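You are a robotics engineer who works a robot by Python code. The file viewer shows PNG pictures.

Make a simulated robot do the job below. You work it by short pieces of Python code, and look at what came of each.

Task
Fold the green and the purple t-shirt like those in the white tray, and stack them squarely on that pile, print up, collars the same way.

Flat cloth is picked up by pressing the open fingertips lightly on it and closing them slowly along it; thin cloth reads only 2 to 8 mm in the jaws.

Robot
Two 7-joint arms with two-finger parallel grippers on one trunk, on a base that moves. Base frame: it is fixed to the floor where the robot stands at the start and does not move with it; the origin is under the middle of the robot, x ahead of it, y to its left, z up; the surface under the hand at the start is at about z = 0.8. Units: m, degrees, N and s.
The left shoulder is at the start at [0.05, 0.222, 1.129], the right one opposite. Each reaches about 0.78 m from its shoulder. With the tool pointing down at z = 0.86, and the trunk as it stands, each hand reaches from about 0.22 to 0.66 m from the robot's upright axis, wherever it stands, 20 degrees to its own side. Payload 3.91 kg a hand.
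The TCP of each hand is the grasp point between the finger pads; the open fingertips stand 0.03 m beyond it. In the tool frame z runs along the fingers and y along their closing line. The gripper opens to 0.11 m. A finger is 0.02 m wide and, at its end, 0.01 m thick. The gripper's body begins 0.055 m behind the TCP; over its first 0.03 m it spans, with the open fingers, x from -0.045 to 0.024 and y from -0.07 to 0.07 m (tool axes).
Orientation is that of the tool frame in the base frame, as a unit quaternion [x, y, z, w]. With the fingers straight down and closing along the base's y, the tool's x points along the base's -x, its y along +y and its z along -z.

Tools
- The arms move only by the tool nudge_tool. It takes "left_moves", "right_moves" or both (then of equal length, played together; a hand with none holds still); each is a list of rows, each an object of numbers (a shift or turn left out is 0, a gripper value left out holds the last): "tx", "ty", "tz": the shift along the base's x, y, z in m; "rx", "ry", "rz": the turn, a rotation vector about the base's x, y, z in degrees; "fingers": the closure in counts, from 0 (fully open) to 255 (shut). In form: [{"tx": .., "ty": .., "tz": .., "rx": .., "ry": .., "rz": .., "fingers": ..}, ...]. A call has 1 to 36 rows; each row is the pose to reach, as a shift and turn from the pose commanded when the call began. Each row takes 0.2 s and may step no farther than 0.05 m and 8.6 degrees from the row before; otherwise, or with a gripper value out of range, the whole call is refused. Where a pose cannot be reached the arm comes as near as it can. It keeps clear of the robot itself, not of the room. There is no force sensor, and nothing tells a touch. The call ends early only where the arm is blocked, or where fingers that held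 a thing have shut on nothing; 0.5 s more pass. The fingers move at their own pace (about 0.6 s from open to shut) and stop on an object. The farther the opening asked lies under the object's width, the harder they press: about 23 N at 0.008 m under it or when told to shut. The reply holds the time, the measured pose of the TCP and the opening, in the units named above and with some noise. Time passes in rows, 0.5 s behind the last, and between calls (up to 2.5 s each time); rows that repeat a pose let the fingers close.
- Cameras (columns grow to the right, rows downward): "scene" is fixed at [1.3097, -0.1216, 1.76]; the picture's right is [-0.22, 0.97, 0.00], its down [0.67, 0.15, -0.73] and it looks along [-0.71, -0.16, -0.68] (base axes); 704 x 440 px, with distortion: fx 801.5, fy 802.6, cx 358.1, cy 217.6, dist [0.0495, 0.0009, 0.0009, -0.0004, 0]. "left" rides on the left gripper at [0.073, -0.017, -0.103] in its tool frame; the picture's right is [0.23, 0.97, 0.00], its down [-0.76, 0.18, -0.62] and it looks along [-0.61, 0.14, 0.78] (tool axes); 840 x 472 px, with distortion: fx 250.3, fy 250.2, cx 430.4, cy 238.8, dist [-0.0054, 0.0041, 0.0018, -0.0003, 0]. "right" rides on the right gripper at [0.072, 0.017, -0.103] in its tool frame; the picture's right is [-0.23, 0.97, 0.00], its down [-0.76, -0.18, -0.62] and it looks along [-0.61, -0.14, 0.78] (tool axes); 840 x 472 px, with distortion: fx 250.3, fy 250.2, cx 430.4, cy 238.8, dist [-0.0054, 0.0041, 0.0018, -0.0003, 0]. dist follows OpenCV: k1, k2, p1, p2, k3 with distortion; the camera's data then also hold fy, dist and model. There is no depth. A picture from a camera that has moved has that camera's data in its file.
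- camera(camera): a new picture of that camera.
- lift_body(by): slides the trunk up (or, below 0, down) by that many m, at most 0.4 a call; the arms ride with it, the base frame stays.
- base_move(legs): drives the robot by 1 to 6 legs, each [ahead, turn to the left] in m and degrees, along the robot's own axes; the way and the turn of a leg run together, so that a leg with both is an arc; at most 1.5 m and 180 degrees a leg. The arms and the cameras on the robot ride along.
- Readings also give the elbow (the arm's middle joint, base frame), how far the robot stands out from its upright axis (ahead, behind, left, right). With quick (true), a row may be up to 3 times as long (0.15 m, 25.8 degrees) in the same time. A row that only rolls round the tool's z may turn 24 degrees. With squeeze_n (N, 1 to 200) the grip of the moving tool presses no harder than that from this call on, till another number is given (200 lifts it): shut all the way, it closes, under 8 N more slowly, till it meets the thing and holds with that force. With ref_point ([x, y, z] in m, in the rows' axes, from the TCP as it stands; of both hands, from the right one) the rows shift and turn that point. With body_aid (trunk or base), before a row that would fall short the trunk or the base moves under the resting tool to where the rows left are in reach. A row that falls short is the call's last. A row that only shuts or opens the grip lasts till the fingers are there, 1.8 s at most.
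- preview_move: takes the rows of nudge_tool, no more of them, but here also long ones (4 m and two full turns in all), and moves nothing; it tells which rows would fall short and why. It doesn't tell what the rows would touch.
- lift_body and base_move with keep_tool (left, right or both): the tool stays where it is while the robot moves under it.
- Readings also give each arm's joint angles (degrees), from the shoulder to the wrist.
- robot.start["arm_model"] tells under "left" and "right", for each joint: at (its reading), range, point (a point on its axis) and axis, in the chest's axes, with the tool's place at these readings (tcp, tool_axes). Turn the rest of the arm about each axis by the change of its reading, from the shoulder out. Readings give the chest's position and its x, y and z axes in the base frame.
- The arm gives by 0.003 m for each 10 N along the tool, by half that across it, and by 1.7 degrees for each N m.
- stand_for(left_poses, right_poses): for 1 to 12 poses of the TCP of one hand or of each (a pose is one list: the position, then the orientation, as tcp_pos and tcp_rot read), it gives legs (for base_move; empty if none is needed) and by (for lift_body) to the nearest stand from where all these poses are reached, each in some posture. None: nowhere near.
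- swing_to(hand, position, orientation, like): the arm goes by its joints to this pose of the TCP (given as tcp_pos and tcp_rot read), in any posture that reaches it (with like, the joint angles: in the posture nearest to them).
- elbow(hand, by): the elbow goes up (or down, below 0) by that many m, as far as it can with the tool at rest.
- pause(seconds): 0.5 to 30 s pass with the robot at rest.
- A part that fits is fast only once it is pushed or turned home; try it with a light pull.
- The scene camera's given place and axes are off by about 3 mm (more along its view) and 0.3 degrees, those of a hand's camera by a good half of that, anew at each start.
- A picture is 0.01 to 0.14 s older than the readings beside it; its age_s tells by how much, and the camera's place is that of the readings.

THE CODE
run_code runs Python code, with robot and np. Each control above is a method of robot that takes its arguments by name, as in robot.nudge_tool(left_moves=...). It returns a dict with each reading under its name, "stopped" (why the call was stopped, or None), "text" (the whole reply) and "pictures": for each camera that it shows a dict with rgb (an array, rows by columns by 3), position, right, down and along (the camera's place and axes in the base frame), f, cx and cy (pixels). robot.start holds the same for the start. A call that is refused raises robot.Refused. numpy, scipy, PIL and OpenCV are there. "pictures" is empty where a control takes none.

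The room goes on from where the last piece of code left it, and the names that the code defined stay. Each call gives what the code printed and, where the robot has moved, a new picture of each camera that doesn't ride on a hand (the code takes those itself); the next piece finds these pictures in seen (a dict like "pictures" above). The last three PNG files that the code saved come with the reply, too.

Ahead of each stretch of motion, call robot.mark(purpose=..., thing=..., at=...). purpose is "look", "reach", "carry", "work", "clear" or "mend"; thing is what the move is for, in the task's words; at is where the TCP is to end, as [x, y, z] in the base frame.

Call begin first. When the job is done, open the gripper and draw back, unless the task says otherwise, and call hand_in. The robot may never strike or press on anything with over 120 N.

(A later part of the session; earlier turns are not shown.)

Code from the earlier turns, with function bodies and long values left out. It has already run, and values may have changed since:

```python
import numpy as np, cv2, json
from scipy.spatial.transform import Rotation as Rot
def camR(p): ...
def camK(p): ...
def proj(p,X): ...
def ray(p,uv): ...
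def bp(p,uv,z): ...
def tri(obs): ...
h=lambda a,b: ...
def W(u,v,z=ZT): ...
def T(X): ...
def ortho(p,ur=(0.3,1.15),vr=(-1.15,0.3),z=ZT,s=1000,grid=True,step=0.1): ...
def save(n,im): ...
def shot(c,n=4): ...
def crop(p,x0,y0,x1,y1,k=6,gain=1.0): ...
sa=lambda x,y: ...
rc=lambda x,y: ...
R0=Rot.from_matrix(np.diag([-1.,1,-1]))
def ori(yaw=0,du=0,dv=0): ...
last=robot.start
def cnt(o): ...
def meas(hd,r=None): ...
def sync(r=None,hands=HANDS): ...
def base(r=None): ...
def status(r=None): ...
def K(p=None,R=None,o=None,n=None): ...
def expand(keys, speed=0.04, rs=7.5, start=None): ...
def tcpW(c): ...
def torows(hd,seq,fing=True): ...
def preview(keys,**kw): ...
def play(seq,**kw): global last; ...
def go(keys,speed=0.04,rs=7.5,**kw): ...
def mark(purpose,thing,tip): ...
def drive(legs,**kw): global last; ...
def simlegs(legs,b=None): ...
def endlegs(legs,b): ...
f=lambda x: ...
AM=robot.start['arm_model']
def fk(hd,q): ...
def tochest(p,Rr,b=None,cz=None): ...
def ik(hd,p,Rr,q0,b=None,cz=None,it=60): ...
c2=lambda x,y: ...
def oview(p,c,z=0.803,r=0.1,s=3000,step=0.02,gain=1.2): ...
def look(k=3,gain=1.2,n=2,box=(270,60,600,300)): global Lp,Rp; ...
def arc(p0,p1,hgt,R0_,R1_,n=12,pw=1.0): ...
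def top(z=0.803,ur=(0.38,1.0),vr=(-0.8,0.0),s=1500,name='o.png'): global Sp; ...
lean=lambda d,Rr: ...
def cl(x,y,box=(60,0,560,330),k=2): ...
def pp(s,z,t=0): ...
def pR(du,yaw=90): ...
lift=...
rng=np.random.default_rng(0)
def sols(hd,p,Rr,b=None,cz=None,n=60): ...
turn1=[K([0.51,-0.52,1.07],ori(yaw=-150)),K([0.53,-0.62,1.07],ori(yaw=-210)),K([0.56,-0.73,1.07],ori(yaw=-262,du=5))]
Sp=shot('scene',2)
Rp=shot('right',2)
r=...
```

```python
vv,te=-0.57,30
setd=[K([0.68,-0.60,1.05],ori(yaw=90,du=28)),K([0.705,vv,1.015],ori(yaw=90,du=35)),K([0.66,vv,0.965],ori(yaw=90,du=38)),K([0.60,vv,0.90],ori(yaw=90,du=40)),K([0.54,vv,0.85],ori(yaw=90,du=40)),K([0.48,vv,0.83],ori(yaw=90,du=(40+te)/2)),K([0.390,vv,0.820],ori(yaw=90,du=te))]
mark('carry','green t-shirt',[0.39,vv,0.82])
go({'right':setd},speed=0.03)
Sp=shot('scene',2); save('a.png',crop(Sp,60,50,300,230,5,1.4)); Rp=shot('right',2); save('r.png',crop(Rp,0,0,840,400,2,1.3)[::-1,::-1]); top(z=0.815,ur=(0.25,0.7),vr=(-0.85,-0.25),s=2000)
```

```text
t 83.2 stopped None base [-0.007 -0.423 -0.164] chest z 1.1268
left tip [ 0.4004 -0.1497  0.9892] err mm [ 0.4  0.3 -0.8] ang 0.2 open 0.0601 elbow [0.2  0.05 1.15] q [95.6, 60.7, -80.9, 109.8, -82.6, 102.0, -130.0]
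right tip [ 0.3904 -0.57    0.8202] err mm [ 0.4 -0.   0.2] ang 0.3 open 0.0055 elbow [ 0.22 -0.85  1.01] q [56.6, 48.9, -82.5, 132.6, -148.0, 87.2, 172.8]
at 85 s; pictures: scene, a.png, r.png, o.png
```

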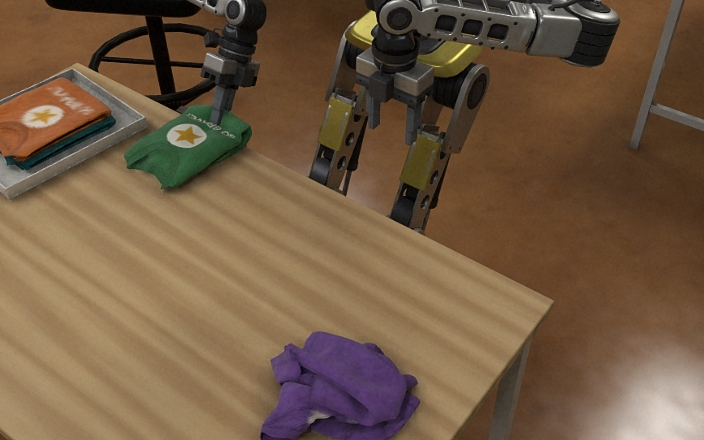

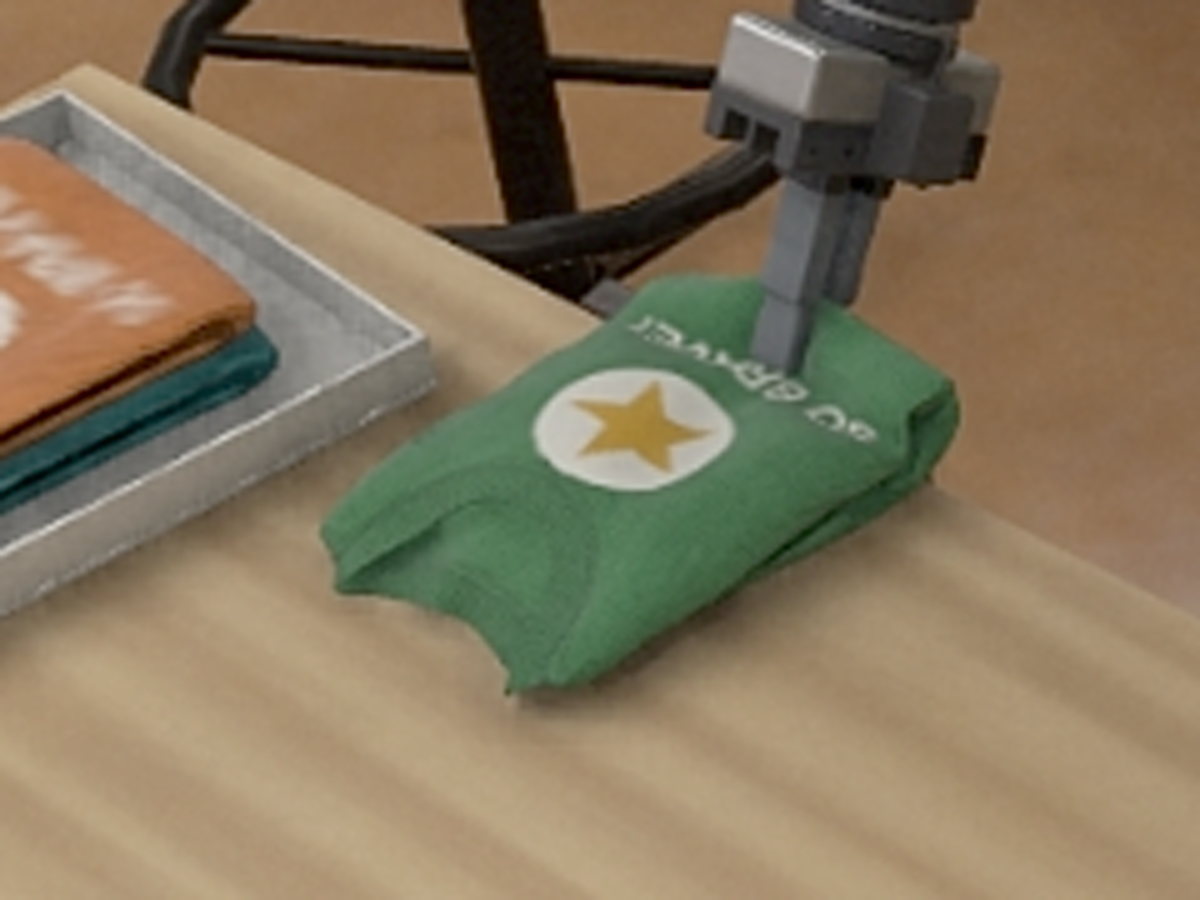

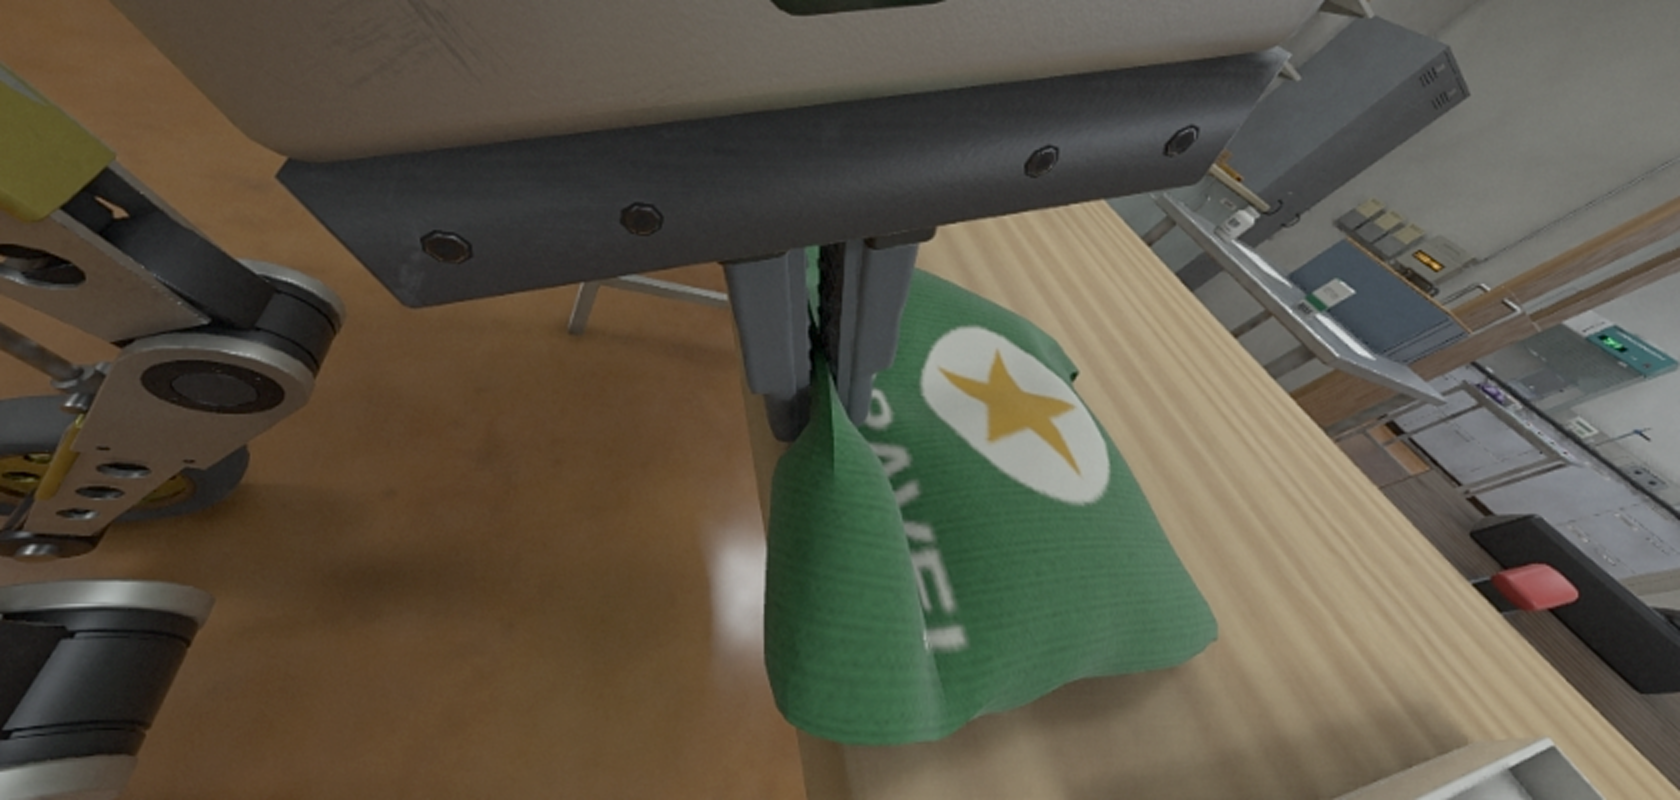

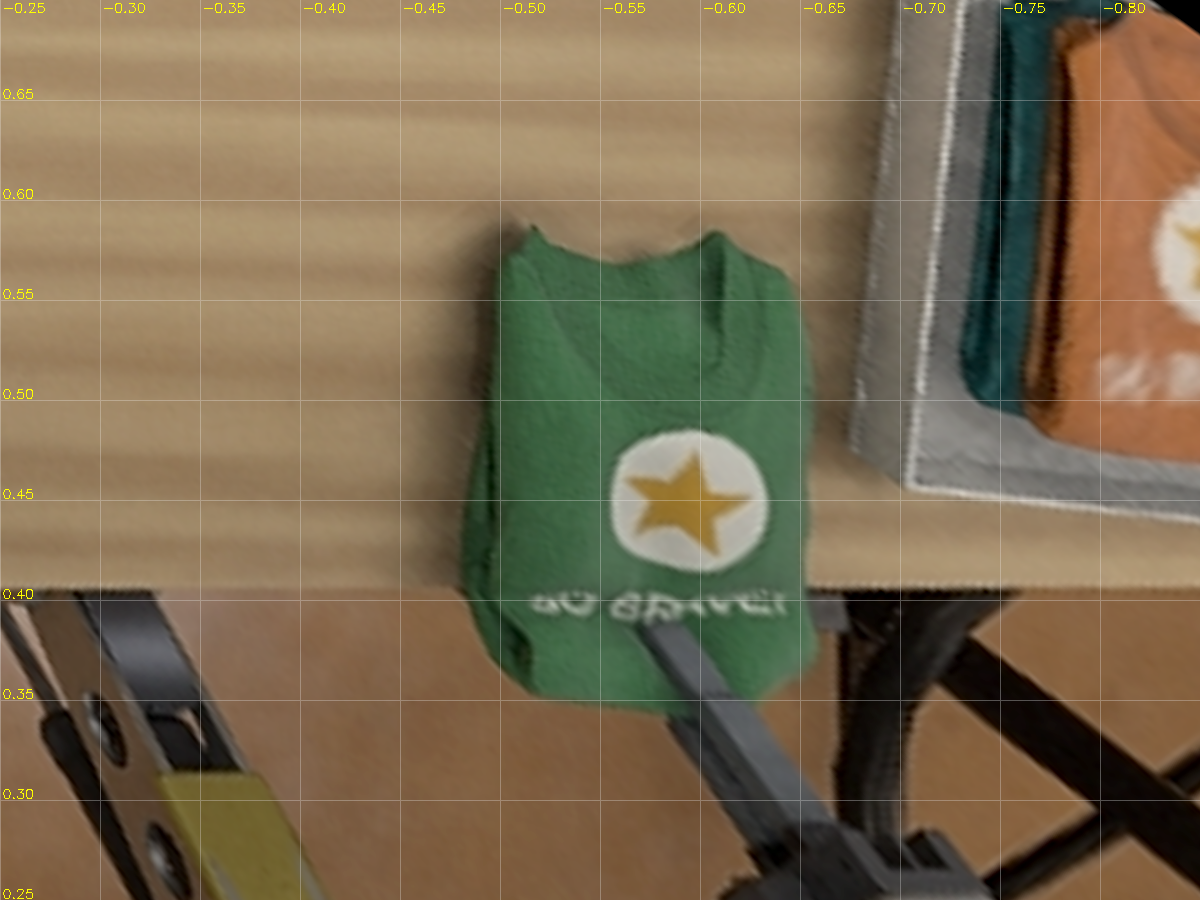

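```python
def RS(side,du,ln=18,yaw0=0):
    s=1 if side=='left' else -1
    return Rot.from_euler('z',yaw0,degrees=True)*ori(du=du)*R0.inv()*ori(yaw=90*s,dv=-ln*s)
mark('clear','green t-shirt',[0.37,-0.63,0.89])
keys={'right':[K([0.384,-0.57,0.822],o=0.04,n=3),K([0.375,-0.58,0.88],ori(yaw=90,du=20),0.05,n=3)]}
r=preview(keys)
if 'every row' in r['text']: go(keys)
keys={'right':[K([0.385,-0.62,0.90],ori(yaw=180,du=15),0.06),K([0.375,-0.63,0.88],ori(yaw=250,du=30,dv=10),0.07)],
      'left':[K([0.39,-0.30,0.95],ori(yaw=45,du=15),0.07),K([0.375,-0.42,0.89],RS('left',30),0.07)]}
r=preview(keys)
mark('reach','green t-shirt',[0.392,-0.625,0.812])
if 'every row' in r['text']: go(keys,rs=8.3)
look(k=2,box=(60,0,700,330)); top(z=0.815,ur=(0.25,0.7),vr=(-0.85,-0.25),s=2000); save('a.png',crop(Sp,60,50,300,230,5,1.4))
```

```text
rows 6 | every row is in reach
t 86.3 stopped None base [-0.007 -0.422 -0.164] chest z 1.1268
left tip [ 0.4005 -0.1499  0.9898] err mm [ 0.5  0.1 -0.2] ang 0.2 open 0.0601 elbow [0.2  0.05 1.15] q [95.7, 60.7, -80.9, 109.8, -82.5, 102.1, -129.9]
right tip [ 0.3747 -0.5801  0.8805] err mm [-0.3 -0.1  0.5] ang 0.3 open 0.0505 elbow [ 0.23 -0.86  1.04] q [64.5, 50.3, -72.2, 134.3, -123.1, 95.5, 168.0]
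rows 23 | every row is in reach
t 90.8 stopped None base [-0.007 -0.422 -0.164] chest z 1.1272
left tip [ 0.3747 -0.4195  0.8901] err mm [-0.3  0.5  0.1] ang 0.3 open 0.069 elbow [ 0.3  -0.06  1.06] q [74.7, 30.2, -88.8, 131.1, -136.5, 80.2, 6.9]
right tip [ 0.3751 -0.6295  0.8801] err mm [0.1 0.5 0.1] ang 0.3 open 0.0694 elbow [ 0.14 -0.92  1.1 ] q [70.5, 74.8, -85.6, 141.8, -130.5, 65.4, 4.2]
at 91 s; pictures: scene, o.png, a.png
```

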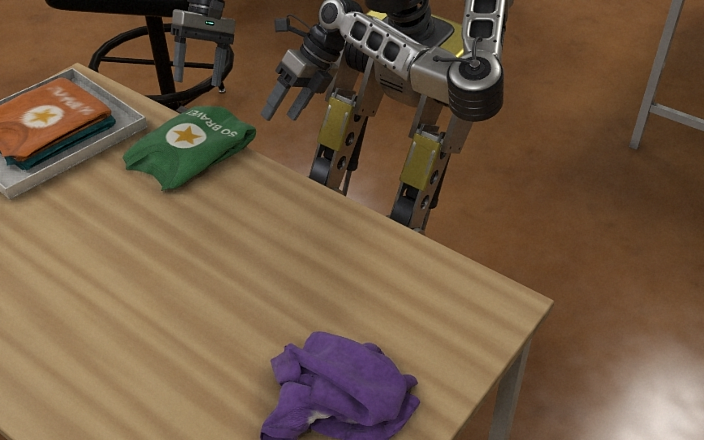

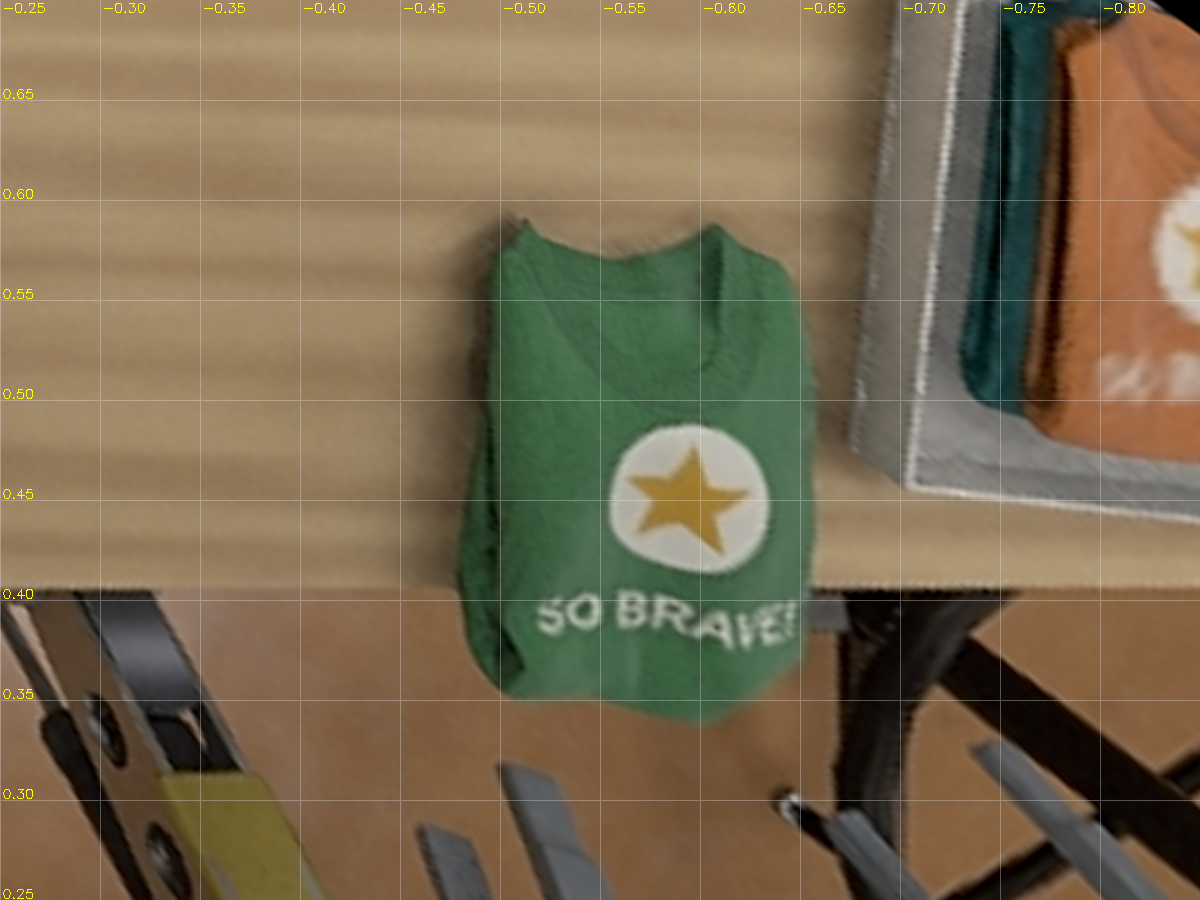

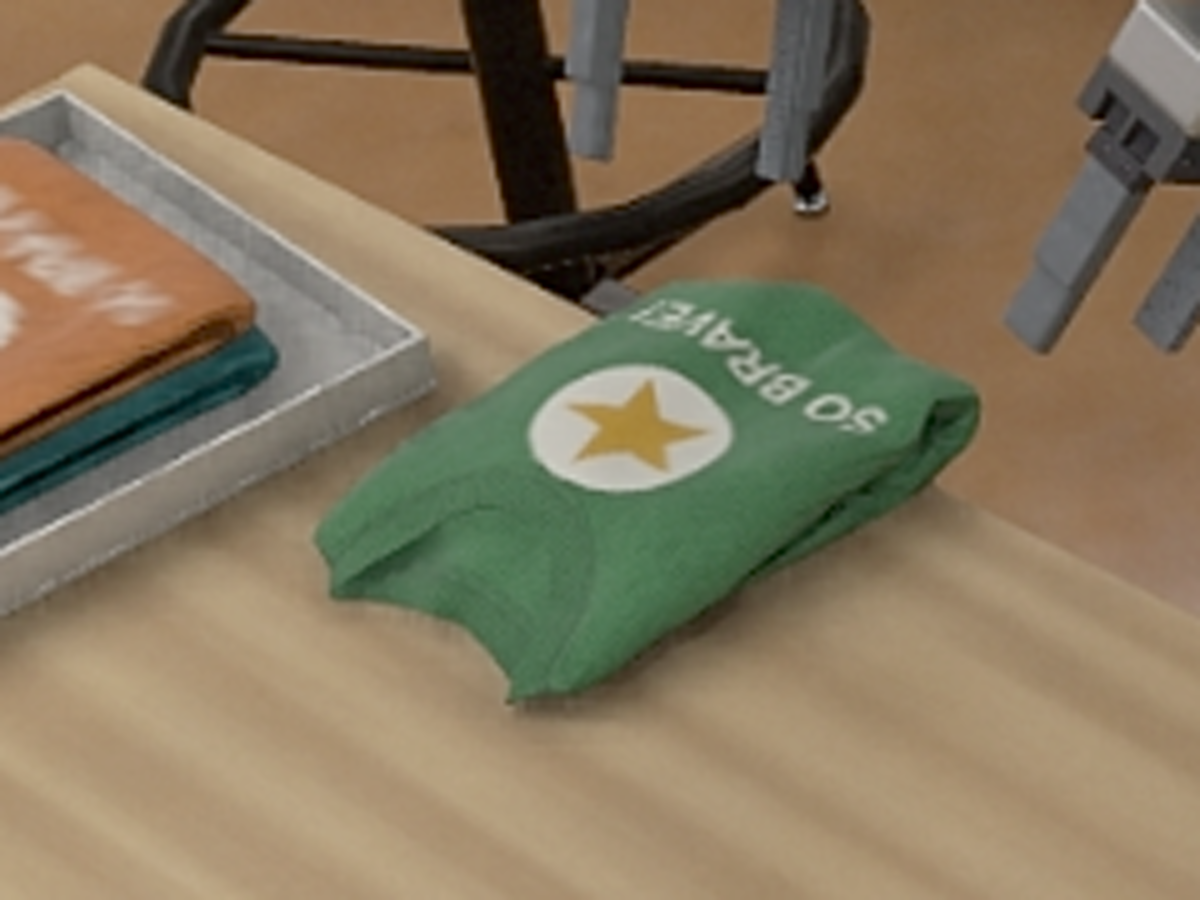

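```python
def full(p,name,k=2,gain=1.3): save(name,crop(p,0,0,840,400,k,gain)[::-1,::-1])
full(Lp,'l.png'); full(Rp,'r.png')
```

```text
at 91 s; pictures: l.png, r.png
```

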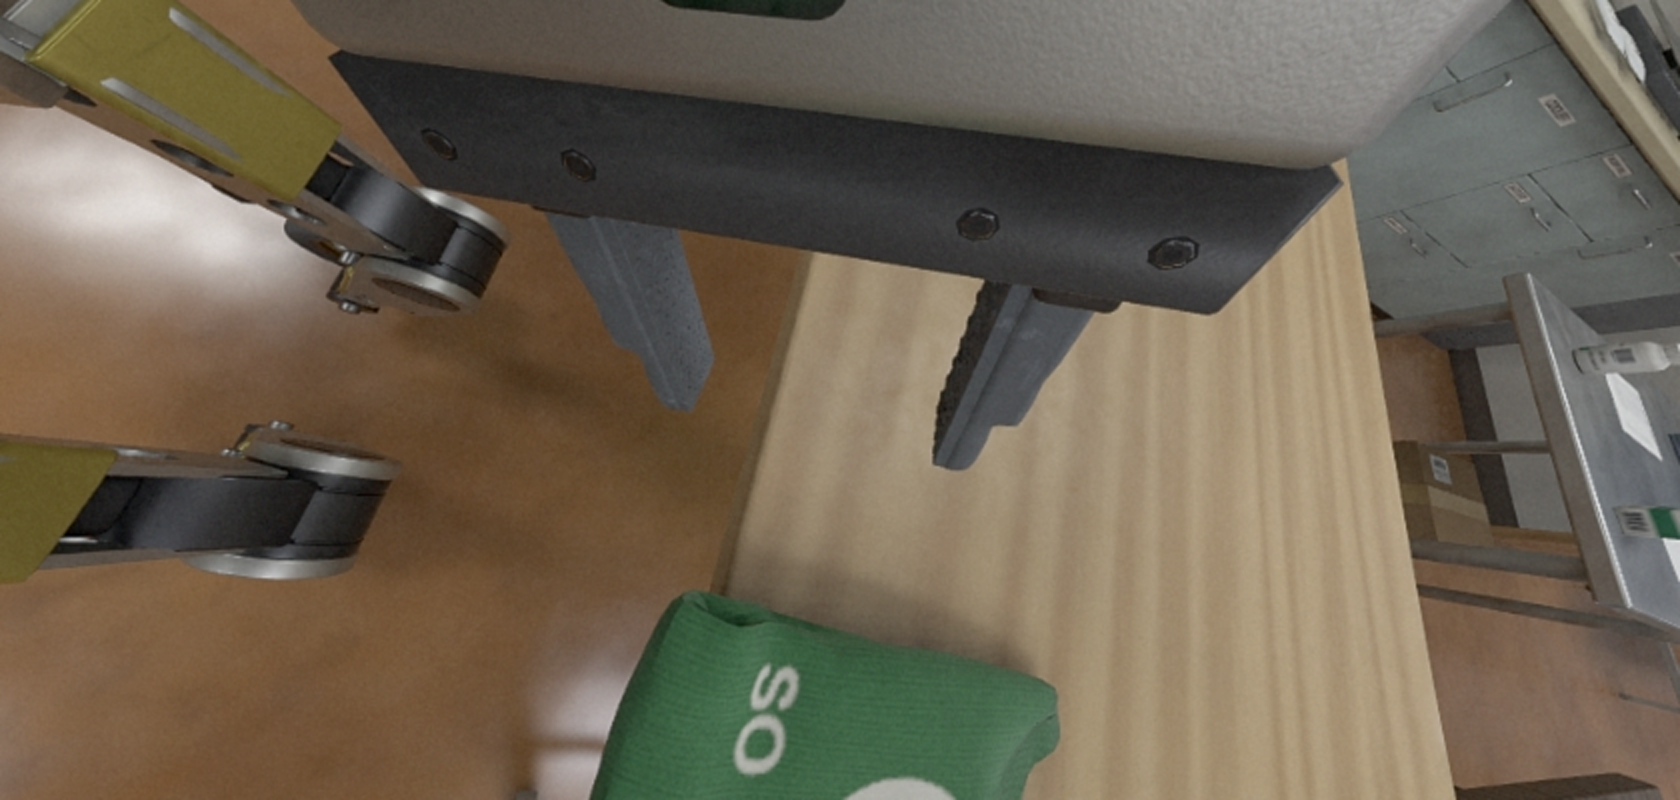

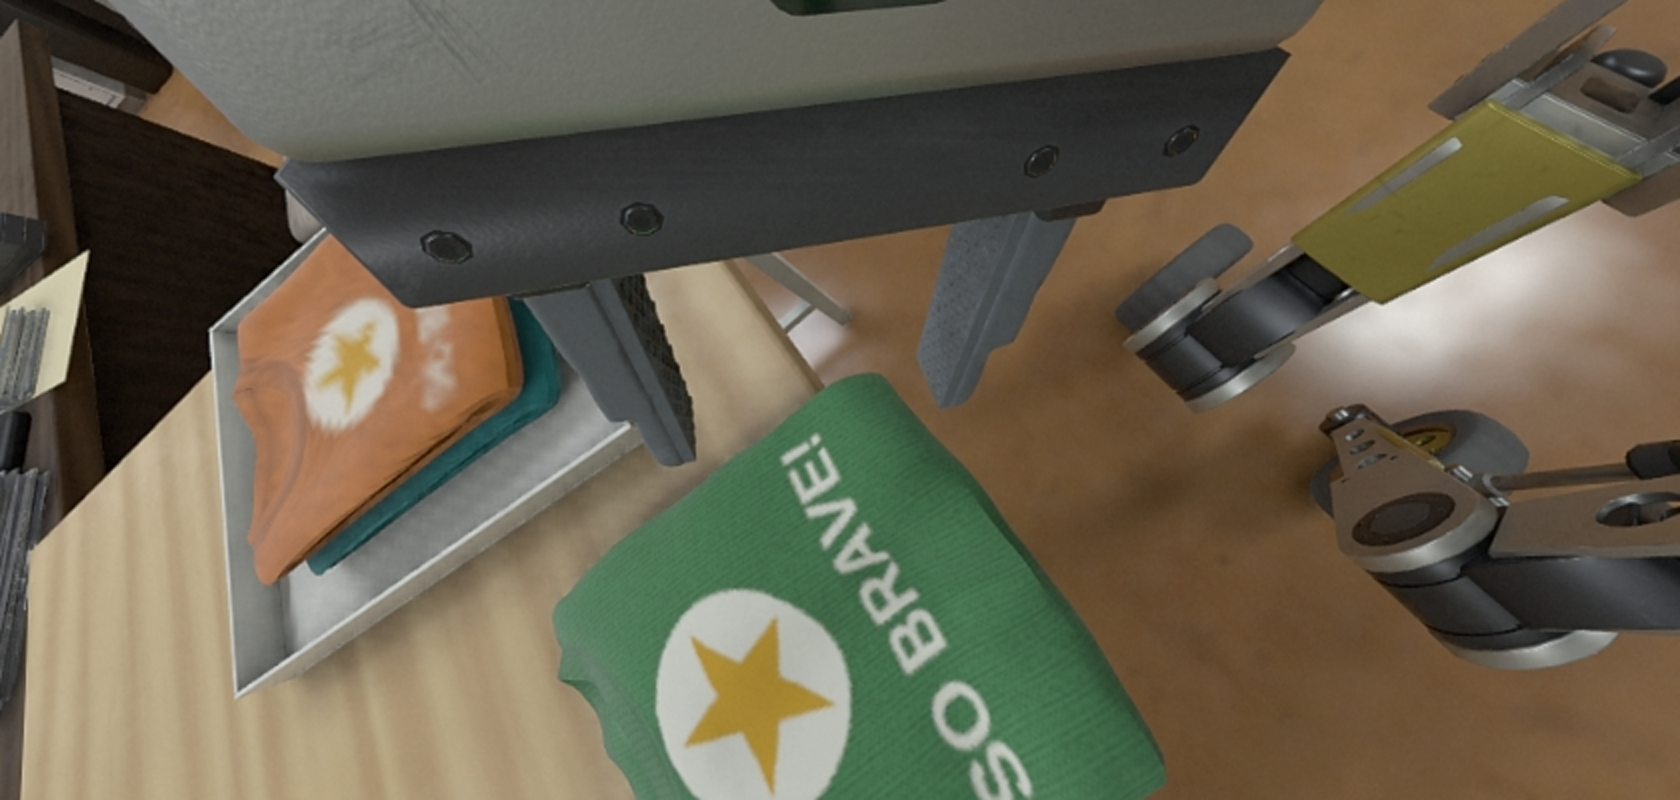

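```python
fl=lambda x,y:(840-x/2-.5,400-y/2-.5)
sc=lambda x,y,x0=60,y0=50,k=5:(x0+(x+.5)/k-.5,y0+(y+.5)/k-.5)
for n,o in {'star':[(Rp,fl(752,700)),(Sp,sc(637,427))],'S':[(Lp,fl(775,685)),(Sp,sc(866,420)),(Rp,fl(1000,775))],'!':[(Rp,fl(800,447)),(Sp,sc(645,310))],
 'Lcorner':[(Lp,fl(686,597)),(Sp,sc(977,393)),(Rp,fl(1165,780))],'Rcorner':[(Rp,fl(870,374)),(Sp,sc(705,281))],'collarR':[(Rp,fl(560,680)),(Sp,sc(330,597))],'shR':[(Rp,fl(554,610)),(Sp,sc(315,540))],'shL':[(Lp,fl(1057,690)),(Sp,sc(570,690))],'mid':[(Rp,fl(975,480)),(Sp,sc(820,287))]}.items():
    X,e=tri(o); print(n,T(X).round(4),np.round(e,4))
save('o.png',np.hstack([oview(Rp,(0.45,-0.56),z=0.815,r=0.15,s=2500),oview(Lp,(0.45,-0.56),z=0.815,r=0.15,s=2500)]))
```

```text
star [ 0.4679 -0.5707  0.8377] [0.0021 0.0021]
S [ 0.4077 -0.5115  0.831 ] [0.0006 0.0027 0.0023]
! [ 0.4035 -0.6332  0.8278] [0.0016 0.0016]
Lcorner [ 0.3677 -0.489   0.8289] [0.0008 0.0014 0.0021]
Rcorner [ 0.364  -0.6412  0.8158] [0.0012 0.0012]
collarR [ 0.5797 -0.6243  0.8027] [0.0021 0.0021]
shR [ 0.5629 -0.6516  0.8067] [0.0031 0.0031]
shL [ 0.5706 -0.5059  0.8135] [0.0035 0.0035]
mid [ 0.3557 -0.5837  0.8322] [0.0017 0.0017]
at 91 s; pictures: o.png
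```

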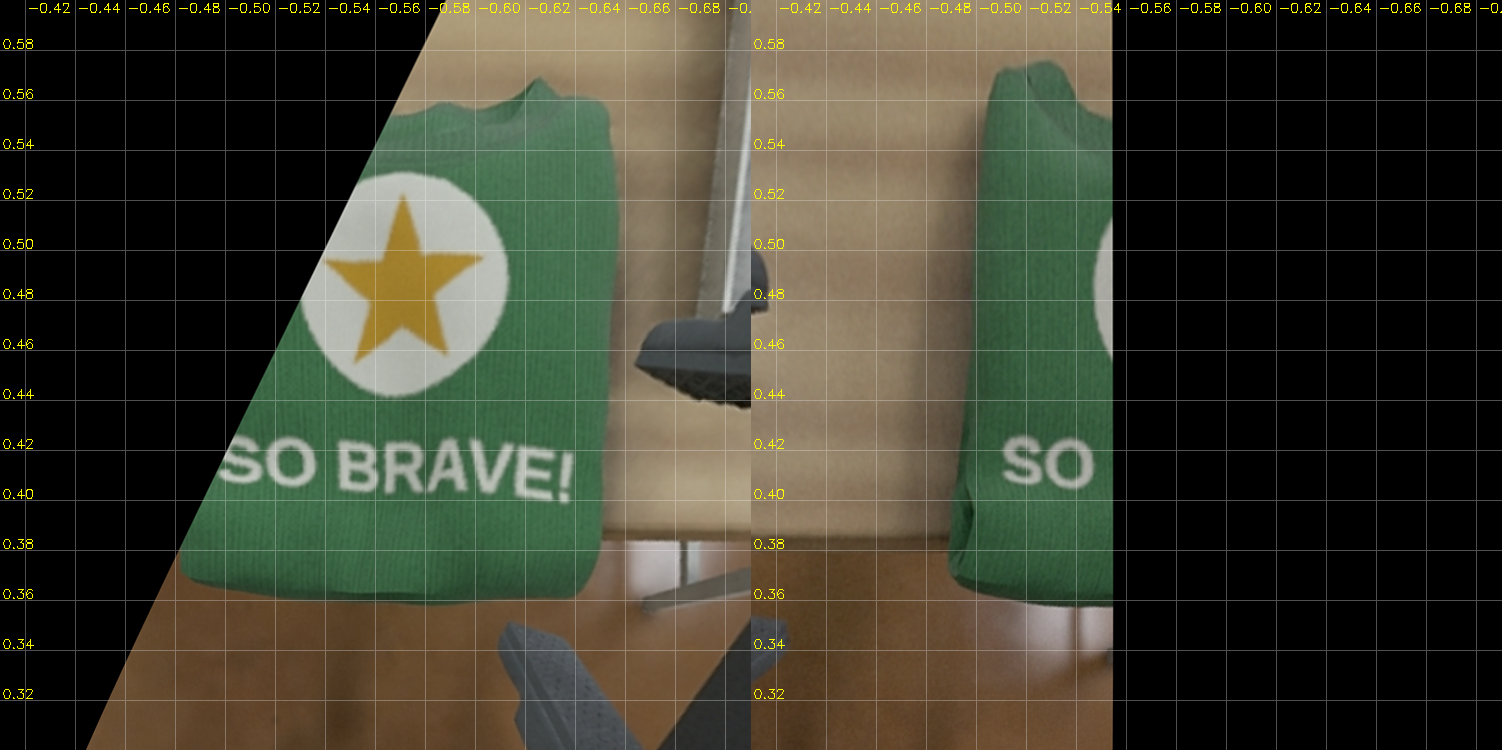

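```python
RLs,RRs=RS('left',52,22),RS('right',52,22)
keys={'left':[K([0.362,-0.505,0.85],RLs,0.07),K([0.366,-0.509,0.816],n=2),K([0.394,-0.514,0.814],n=2),K(o=0.012,n=5),K(o=0.0,n=1)],
      'right':[K([0.358,-0.632,0.85],RRs,0.07),K([0.362,-0.630,0.812],n=2),K([0.391,-0.624,0.812],n=2),K(o=0.012,n=5),K(o=0.0,n=1)]}
r=preview(keys)
if 'every row' in r['text']: go(keys)
look(k=2,box=(160,0,660,330)); Sp=shot('scene',2); save('a.png',crop(Sp,60,50,300,230,5,1.4))
```

```text
rows 15 | right hand would fall short: row 2, 3, 4, 5 (row 2: joint 4 at its end (1 is at the shoulder); short by 0.008 m and 7.0 degrees; another posture of the arm reaches the last pose; with body_aid the robot looks for a place from which the rows are in reach)
at 91 s; pictures: scene, lr.png, a.png
```

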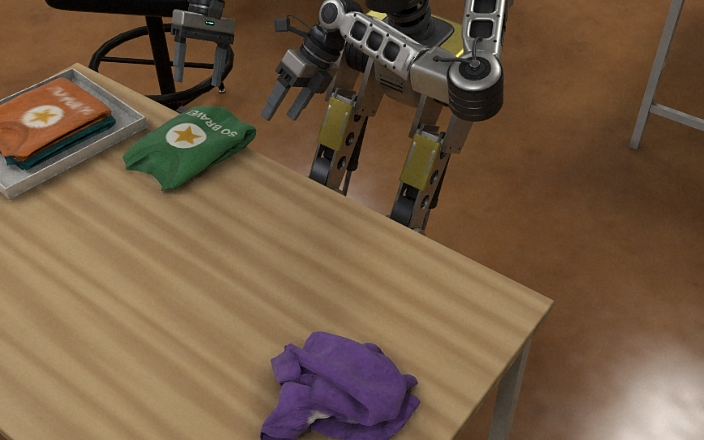

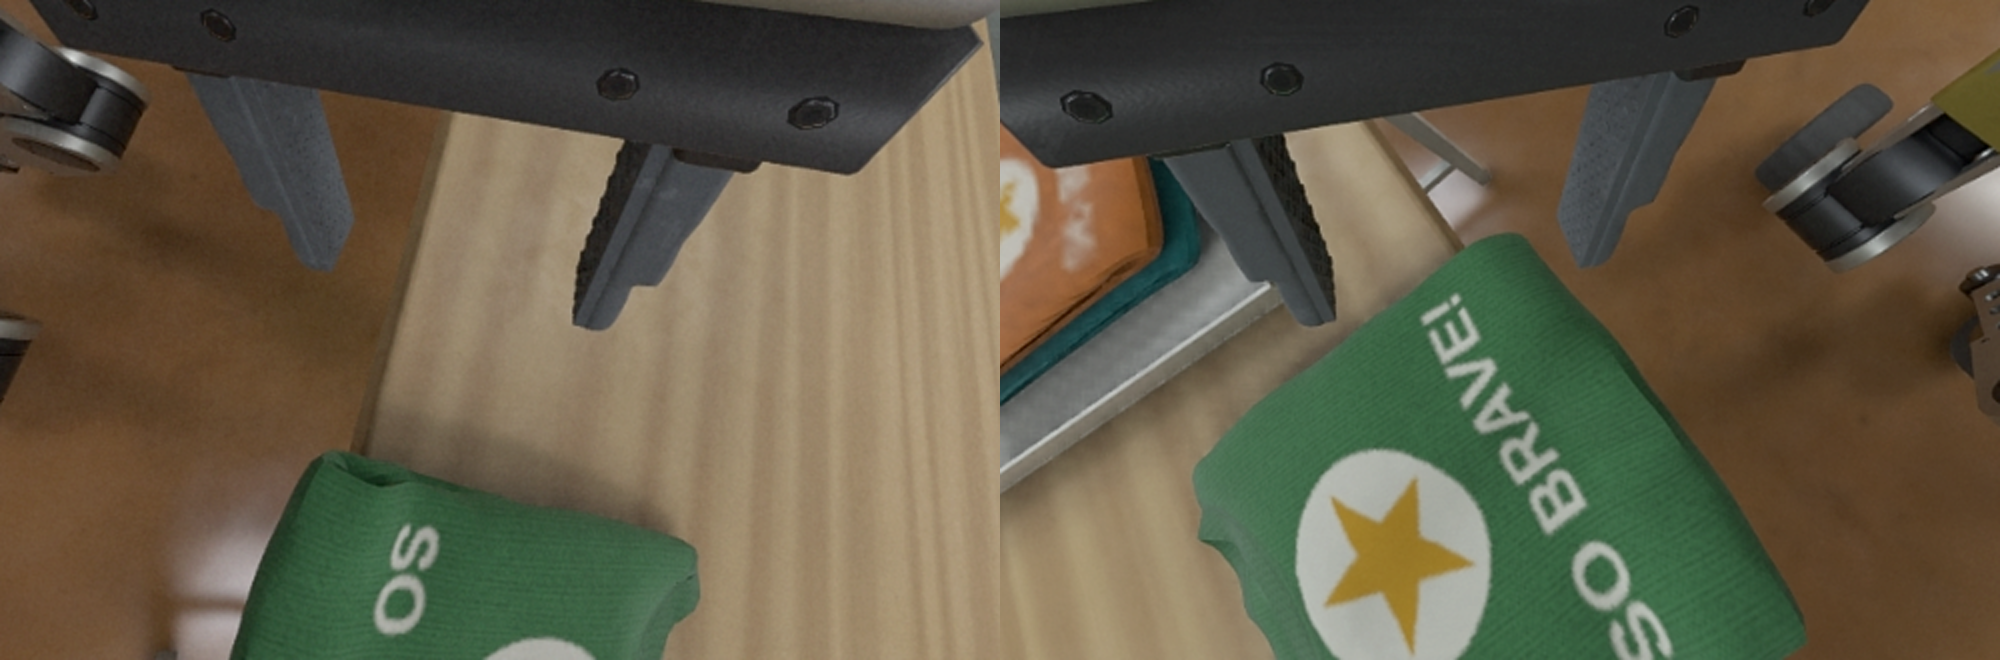

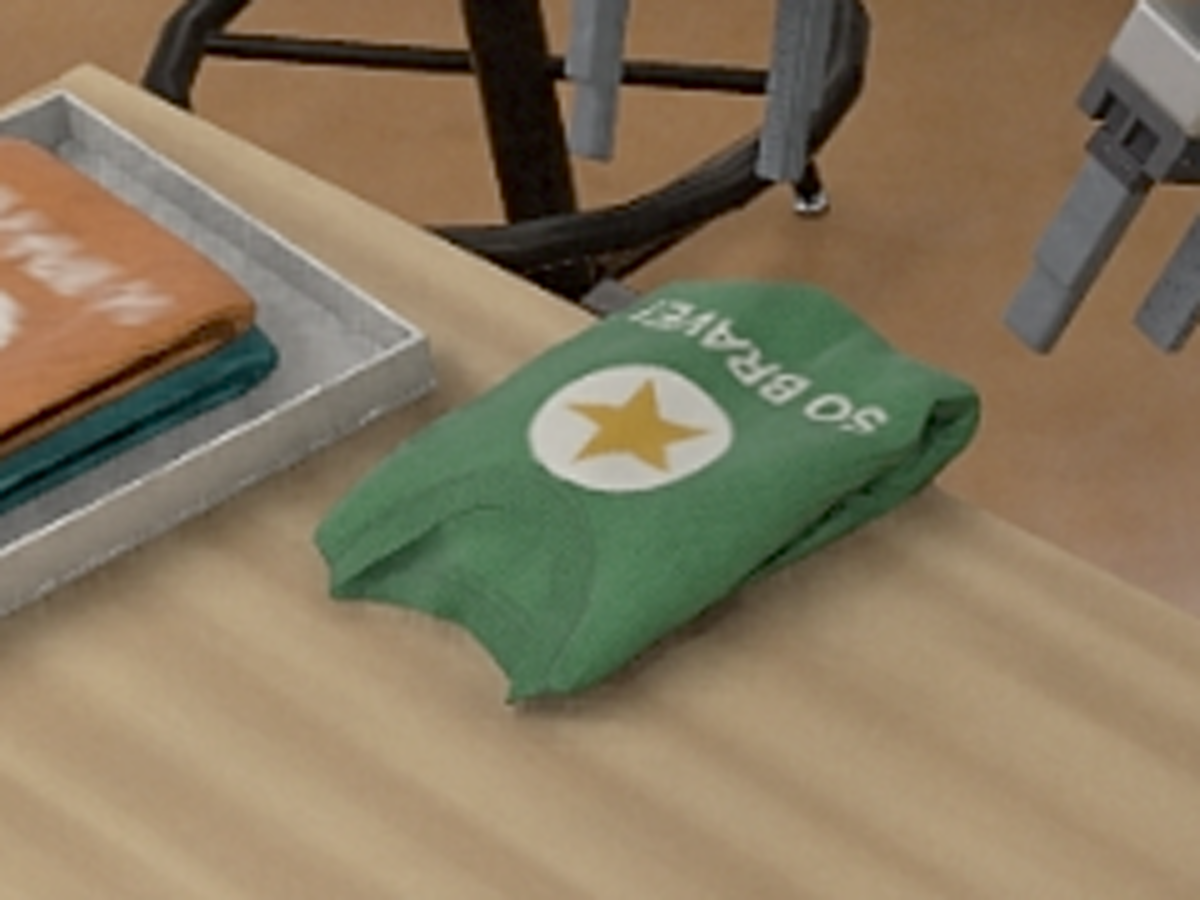

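```python
keys={'left':[K([0.368,-0.505,0.85],RS('left',38,20),0.07),K([0.370,-0.509,0.816],RS('left',47,22),n=2),K([0.394,-0.514,0.814],RLs,n=2),K(o=0.012,n=5),K(o=0.0,n=1)],
      'right':[K([0.368,-0.632,0.85],RS('right',34,18),0.07),K([0.367,-0.630,0.812],RS('right',46,22),n=2),K([0.391,-0.624,0.812],RRs,n=2),K(o=0.012,n=5),K(o=0.0,n=1)]}
r=preview(keys)
if 'every row' in r['text']:
    go(keys)
    look(k=2,box=(160,0,660,330)); Sp=shot('scene',2); save('a.png',crop(Sp,60,50,300,230,5,1.4))
```

```text
rows 14 | every row is in reach
t 106.6 stopped None base [-0.007 -0.423 -0.164] chest z 1.1267
left tip [ 0.3944 -0.5139  0.8142] err mm [0.4 0.1 0.2] ang 0.3 open 0.008 elbow [ 0.33 -0.26  1.15] q [97.0, -9.4, -135.8, 113.6, -163.9, 71.5, 59.5]
right tip [ 0.3912 -0.624   0.8129] err mm [0.2 0.  0.9] ang 0.3 open 0.0078 elbow [-0.03 -0.82  0.9 ] q [-23.7, 37.5, -2.0, 132.6, -145.6, 45.2, -75.0]
at 107 s; pictures: scene, lr.png, a.png
```

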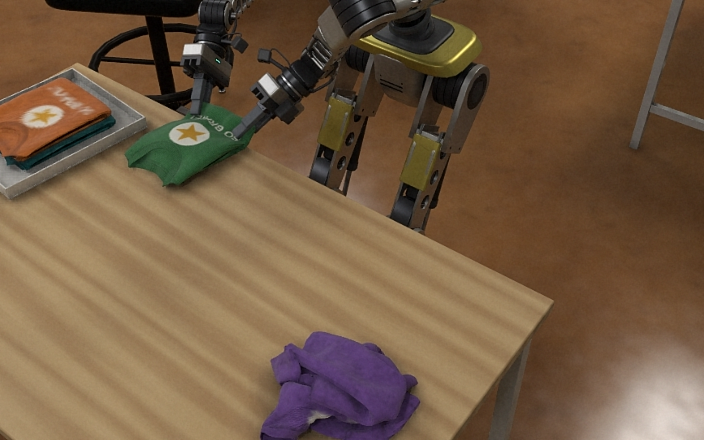

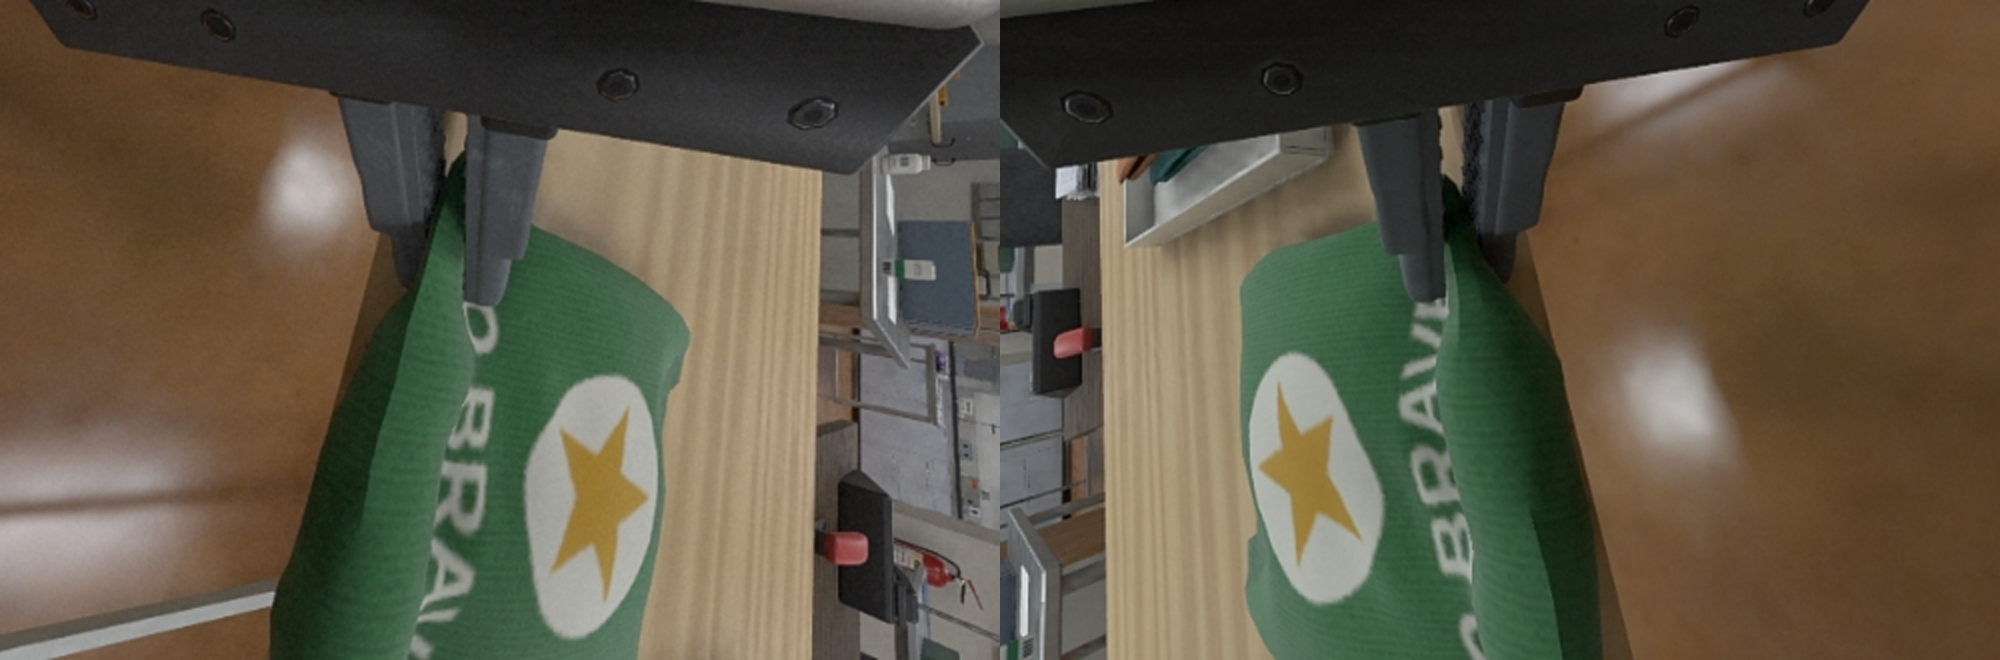

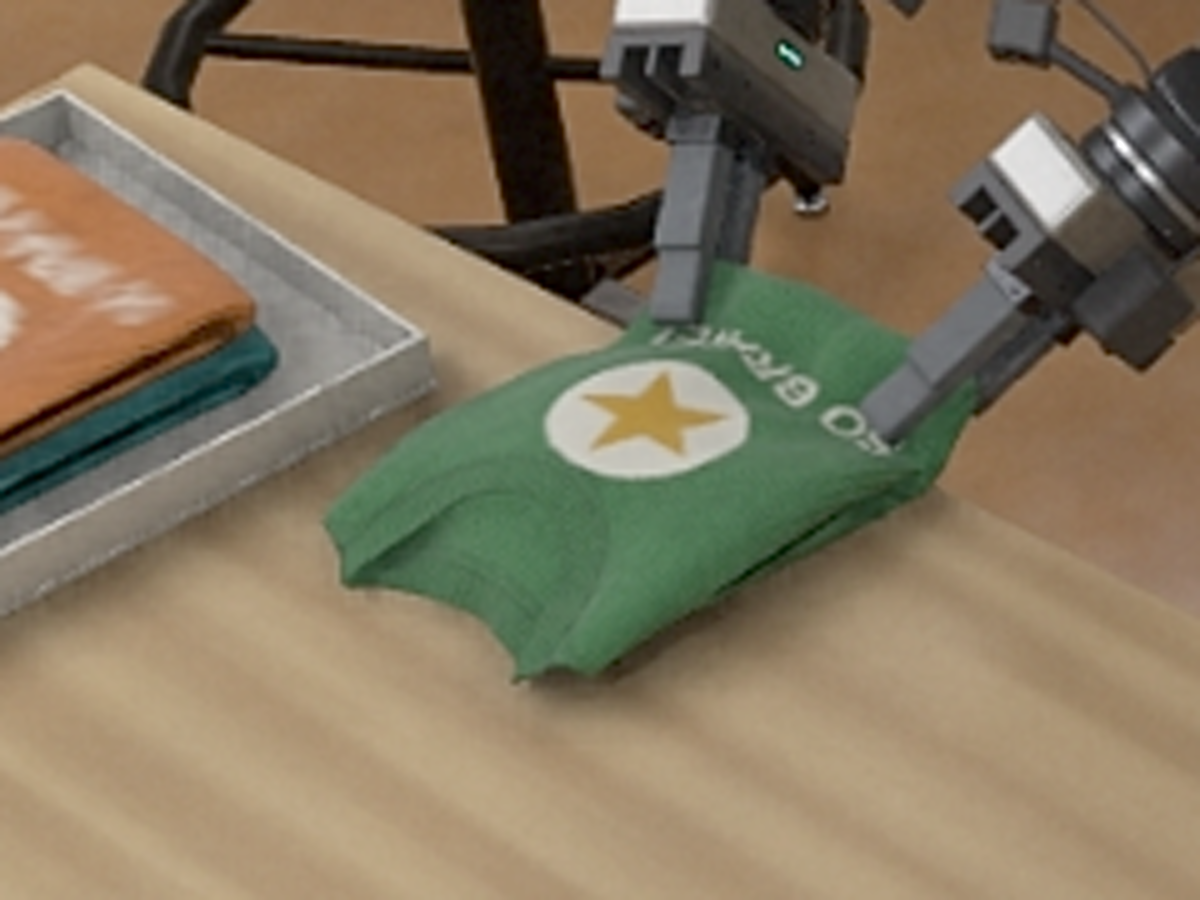

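```python
path=[(0.41,0.86,48,0.003),(0.46,0.94,38,0.005),(0.52,1.02,28,0.006),(0.54,1.06,22,0.006)]
keys={'left':[K([u,-0.514+d,z],RS('left',t,22)) for u,z,t,d in path],'right':[K([u,-0.624-d,z],RS('right',t,22)) for u,z,t,d in path]}
r=preview(keys)
mark('carry','green t-shirt',pp(0.031,0.86))
if 'every row' in r['text']:
    go(keys,speed=0.03)
    look(k=2,box=(160,0,660,330)); Sp=shot('scene',2); save('a.png',crop(Sp,40,0,280,200,5,1.4))
```

```text
rows 10 | every row is in reach
t 109.6 stopped None base [-0.007 -0.423 -0.164] chest z 1.1271
left tip [ 0.5405 -0.508   1.0599] err mm [ 0.5  0.  -0.1] ang 0.2 open 0.0078 elbow [ 0.3  -0.19  1.27] q [120.8, 5.6, -112.3, 73.5, -62.9, 52.8, -32.1]
right tip [ 0.5406 -0.6293  1.0605] err mm [0.6 0.7 0.5] ang 0.3 open 0.0077 elbow [ 0.28 -0.82  1.06] q [69.3, 38.4, -31.5, 90.0, -105.5, 102.9, -56.9]
at 111 s; pictures: scene, lr.png, a.png
```

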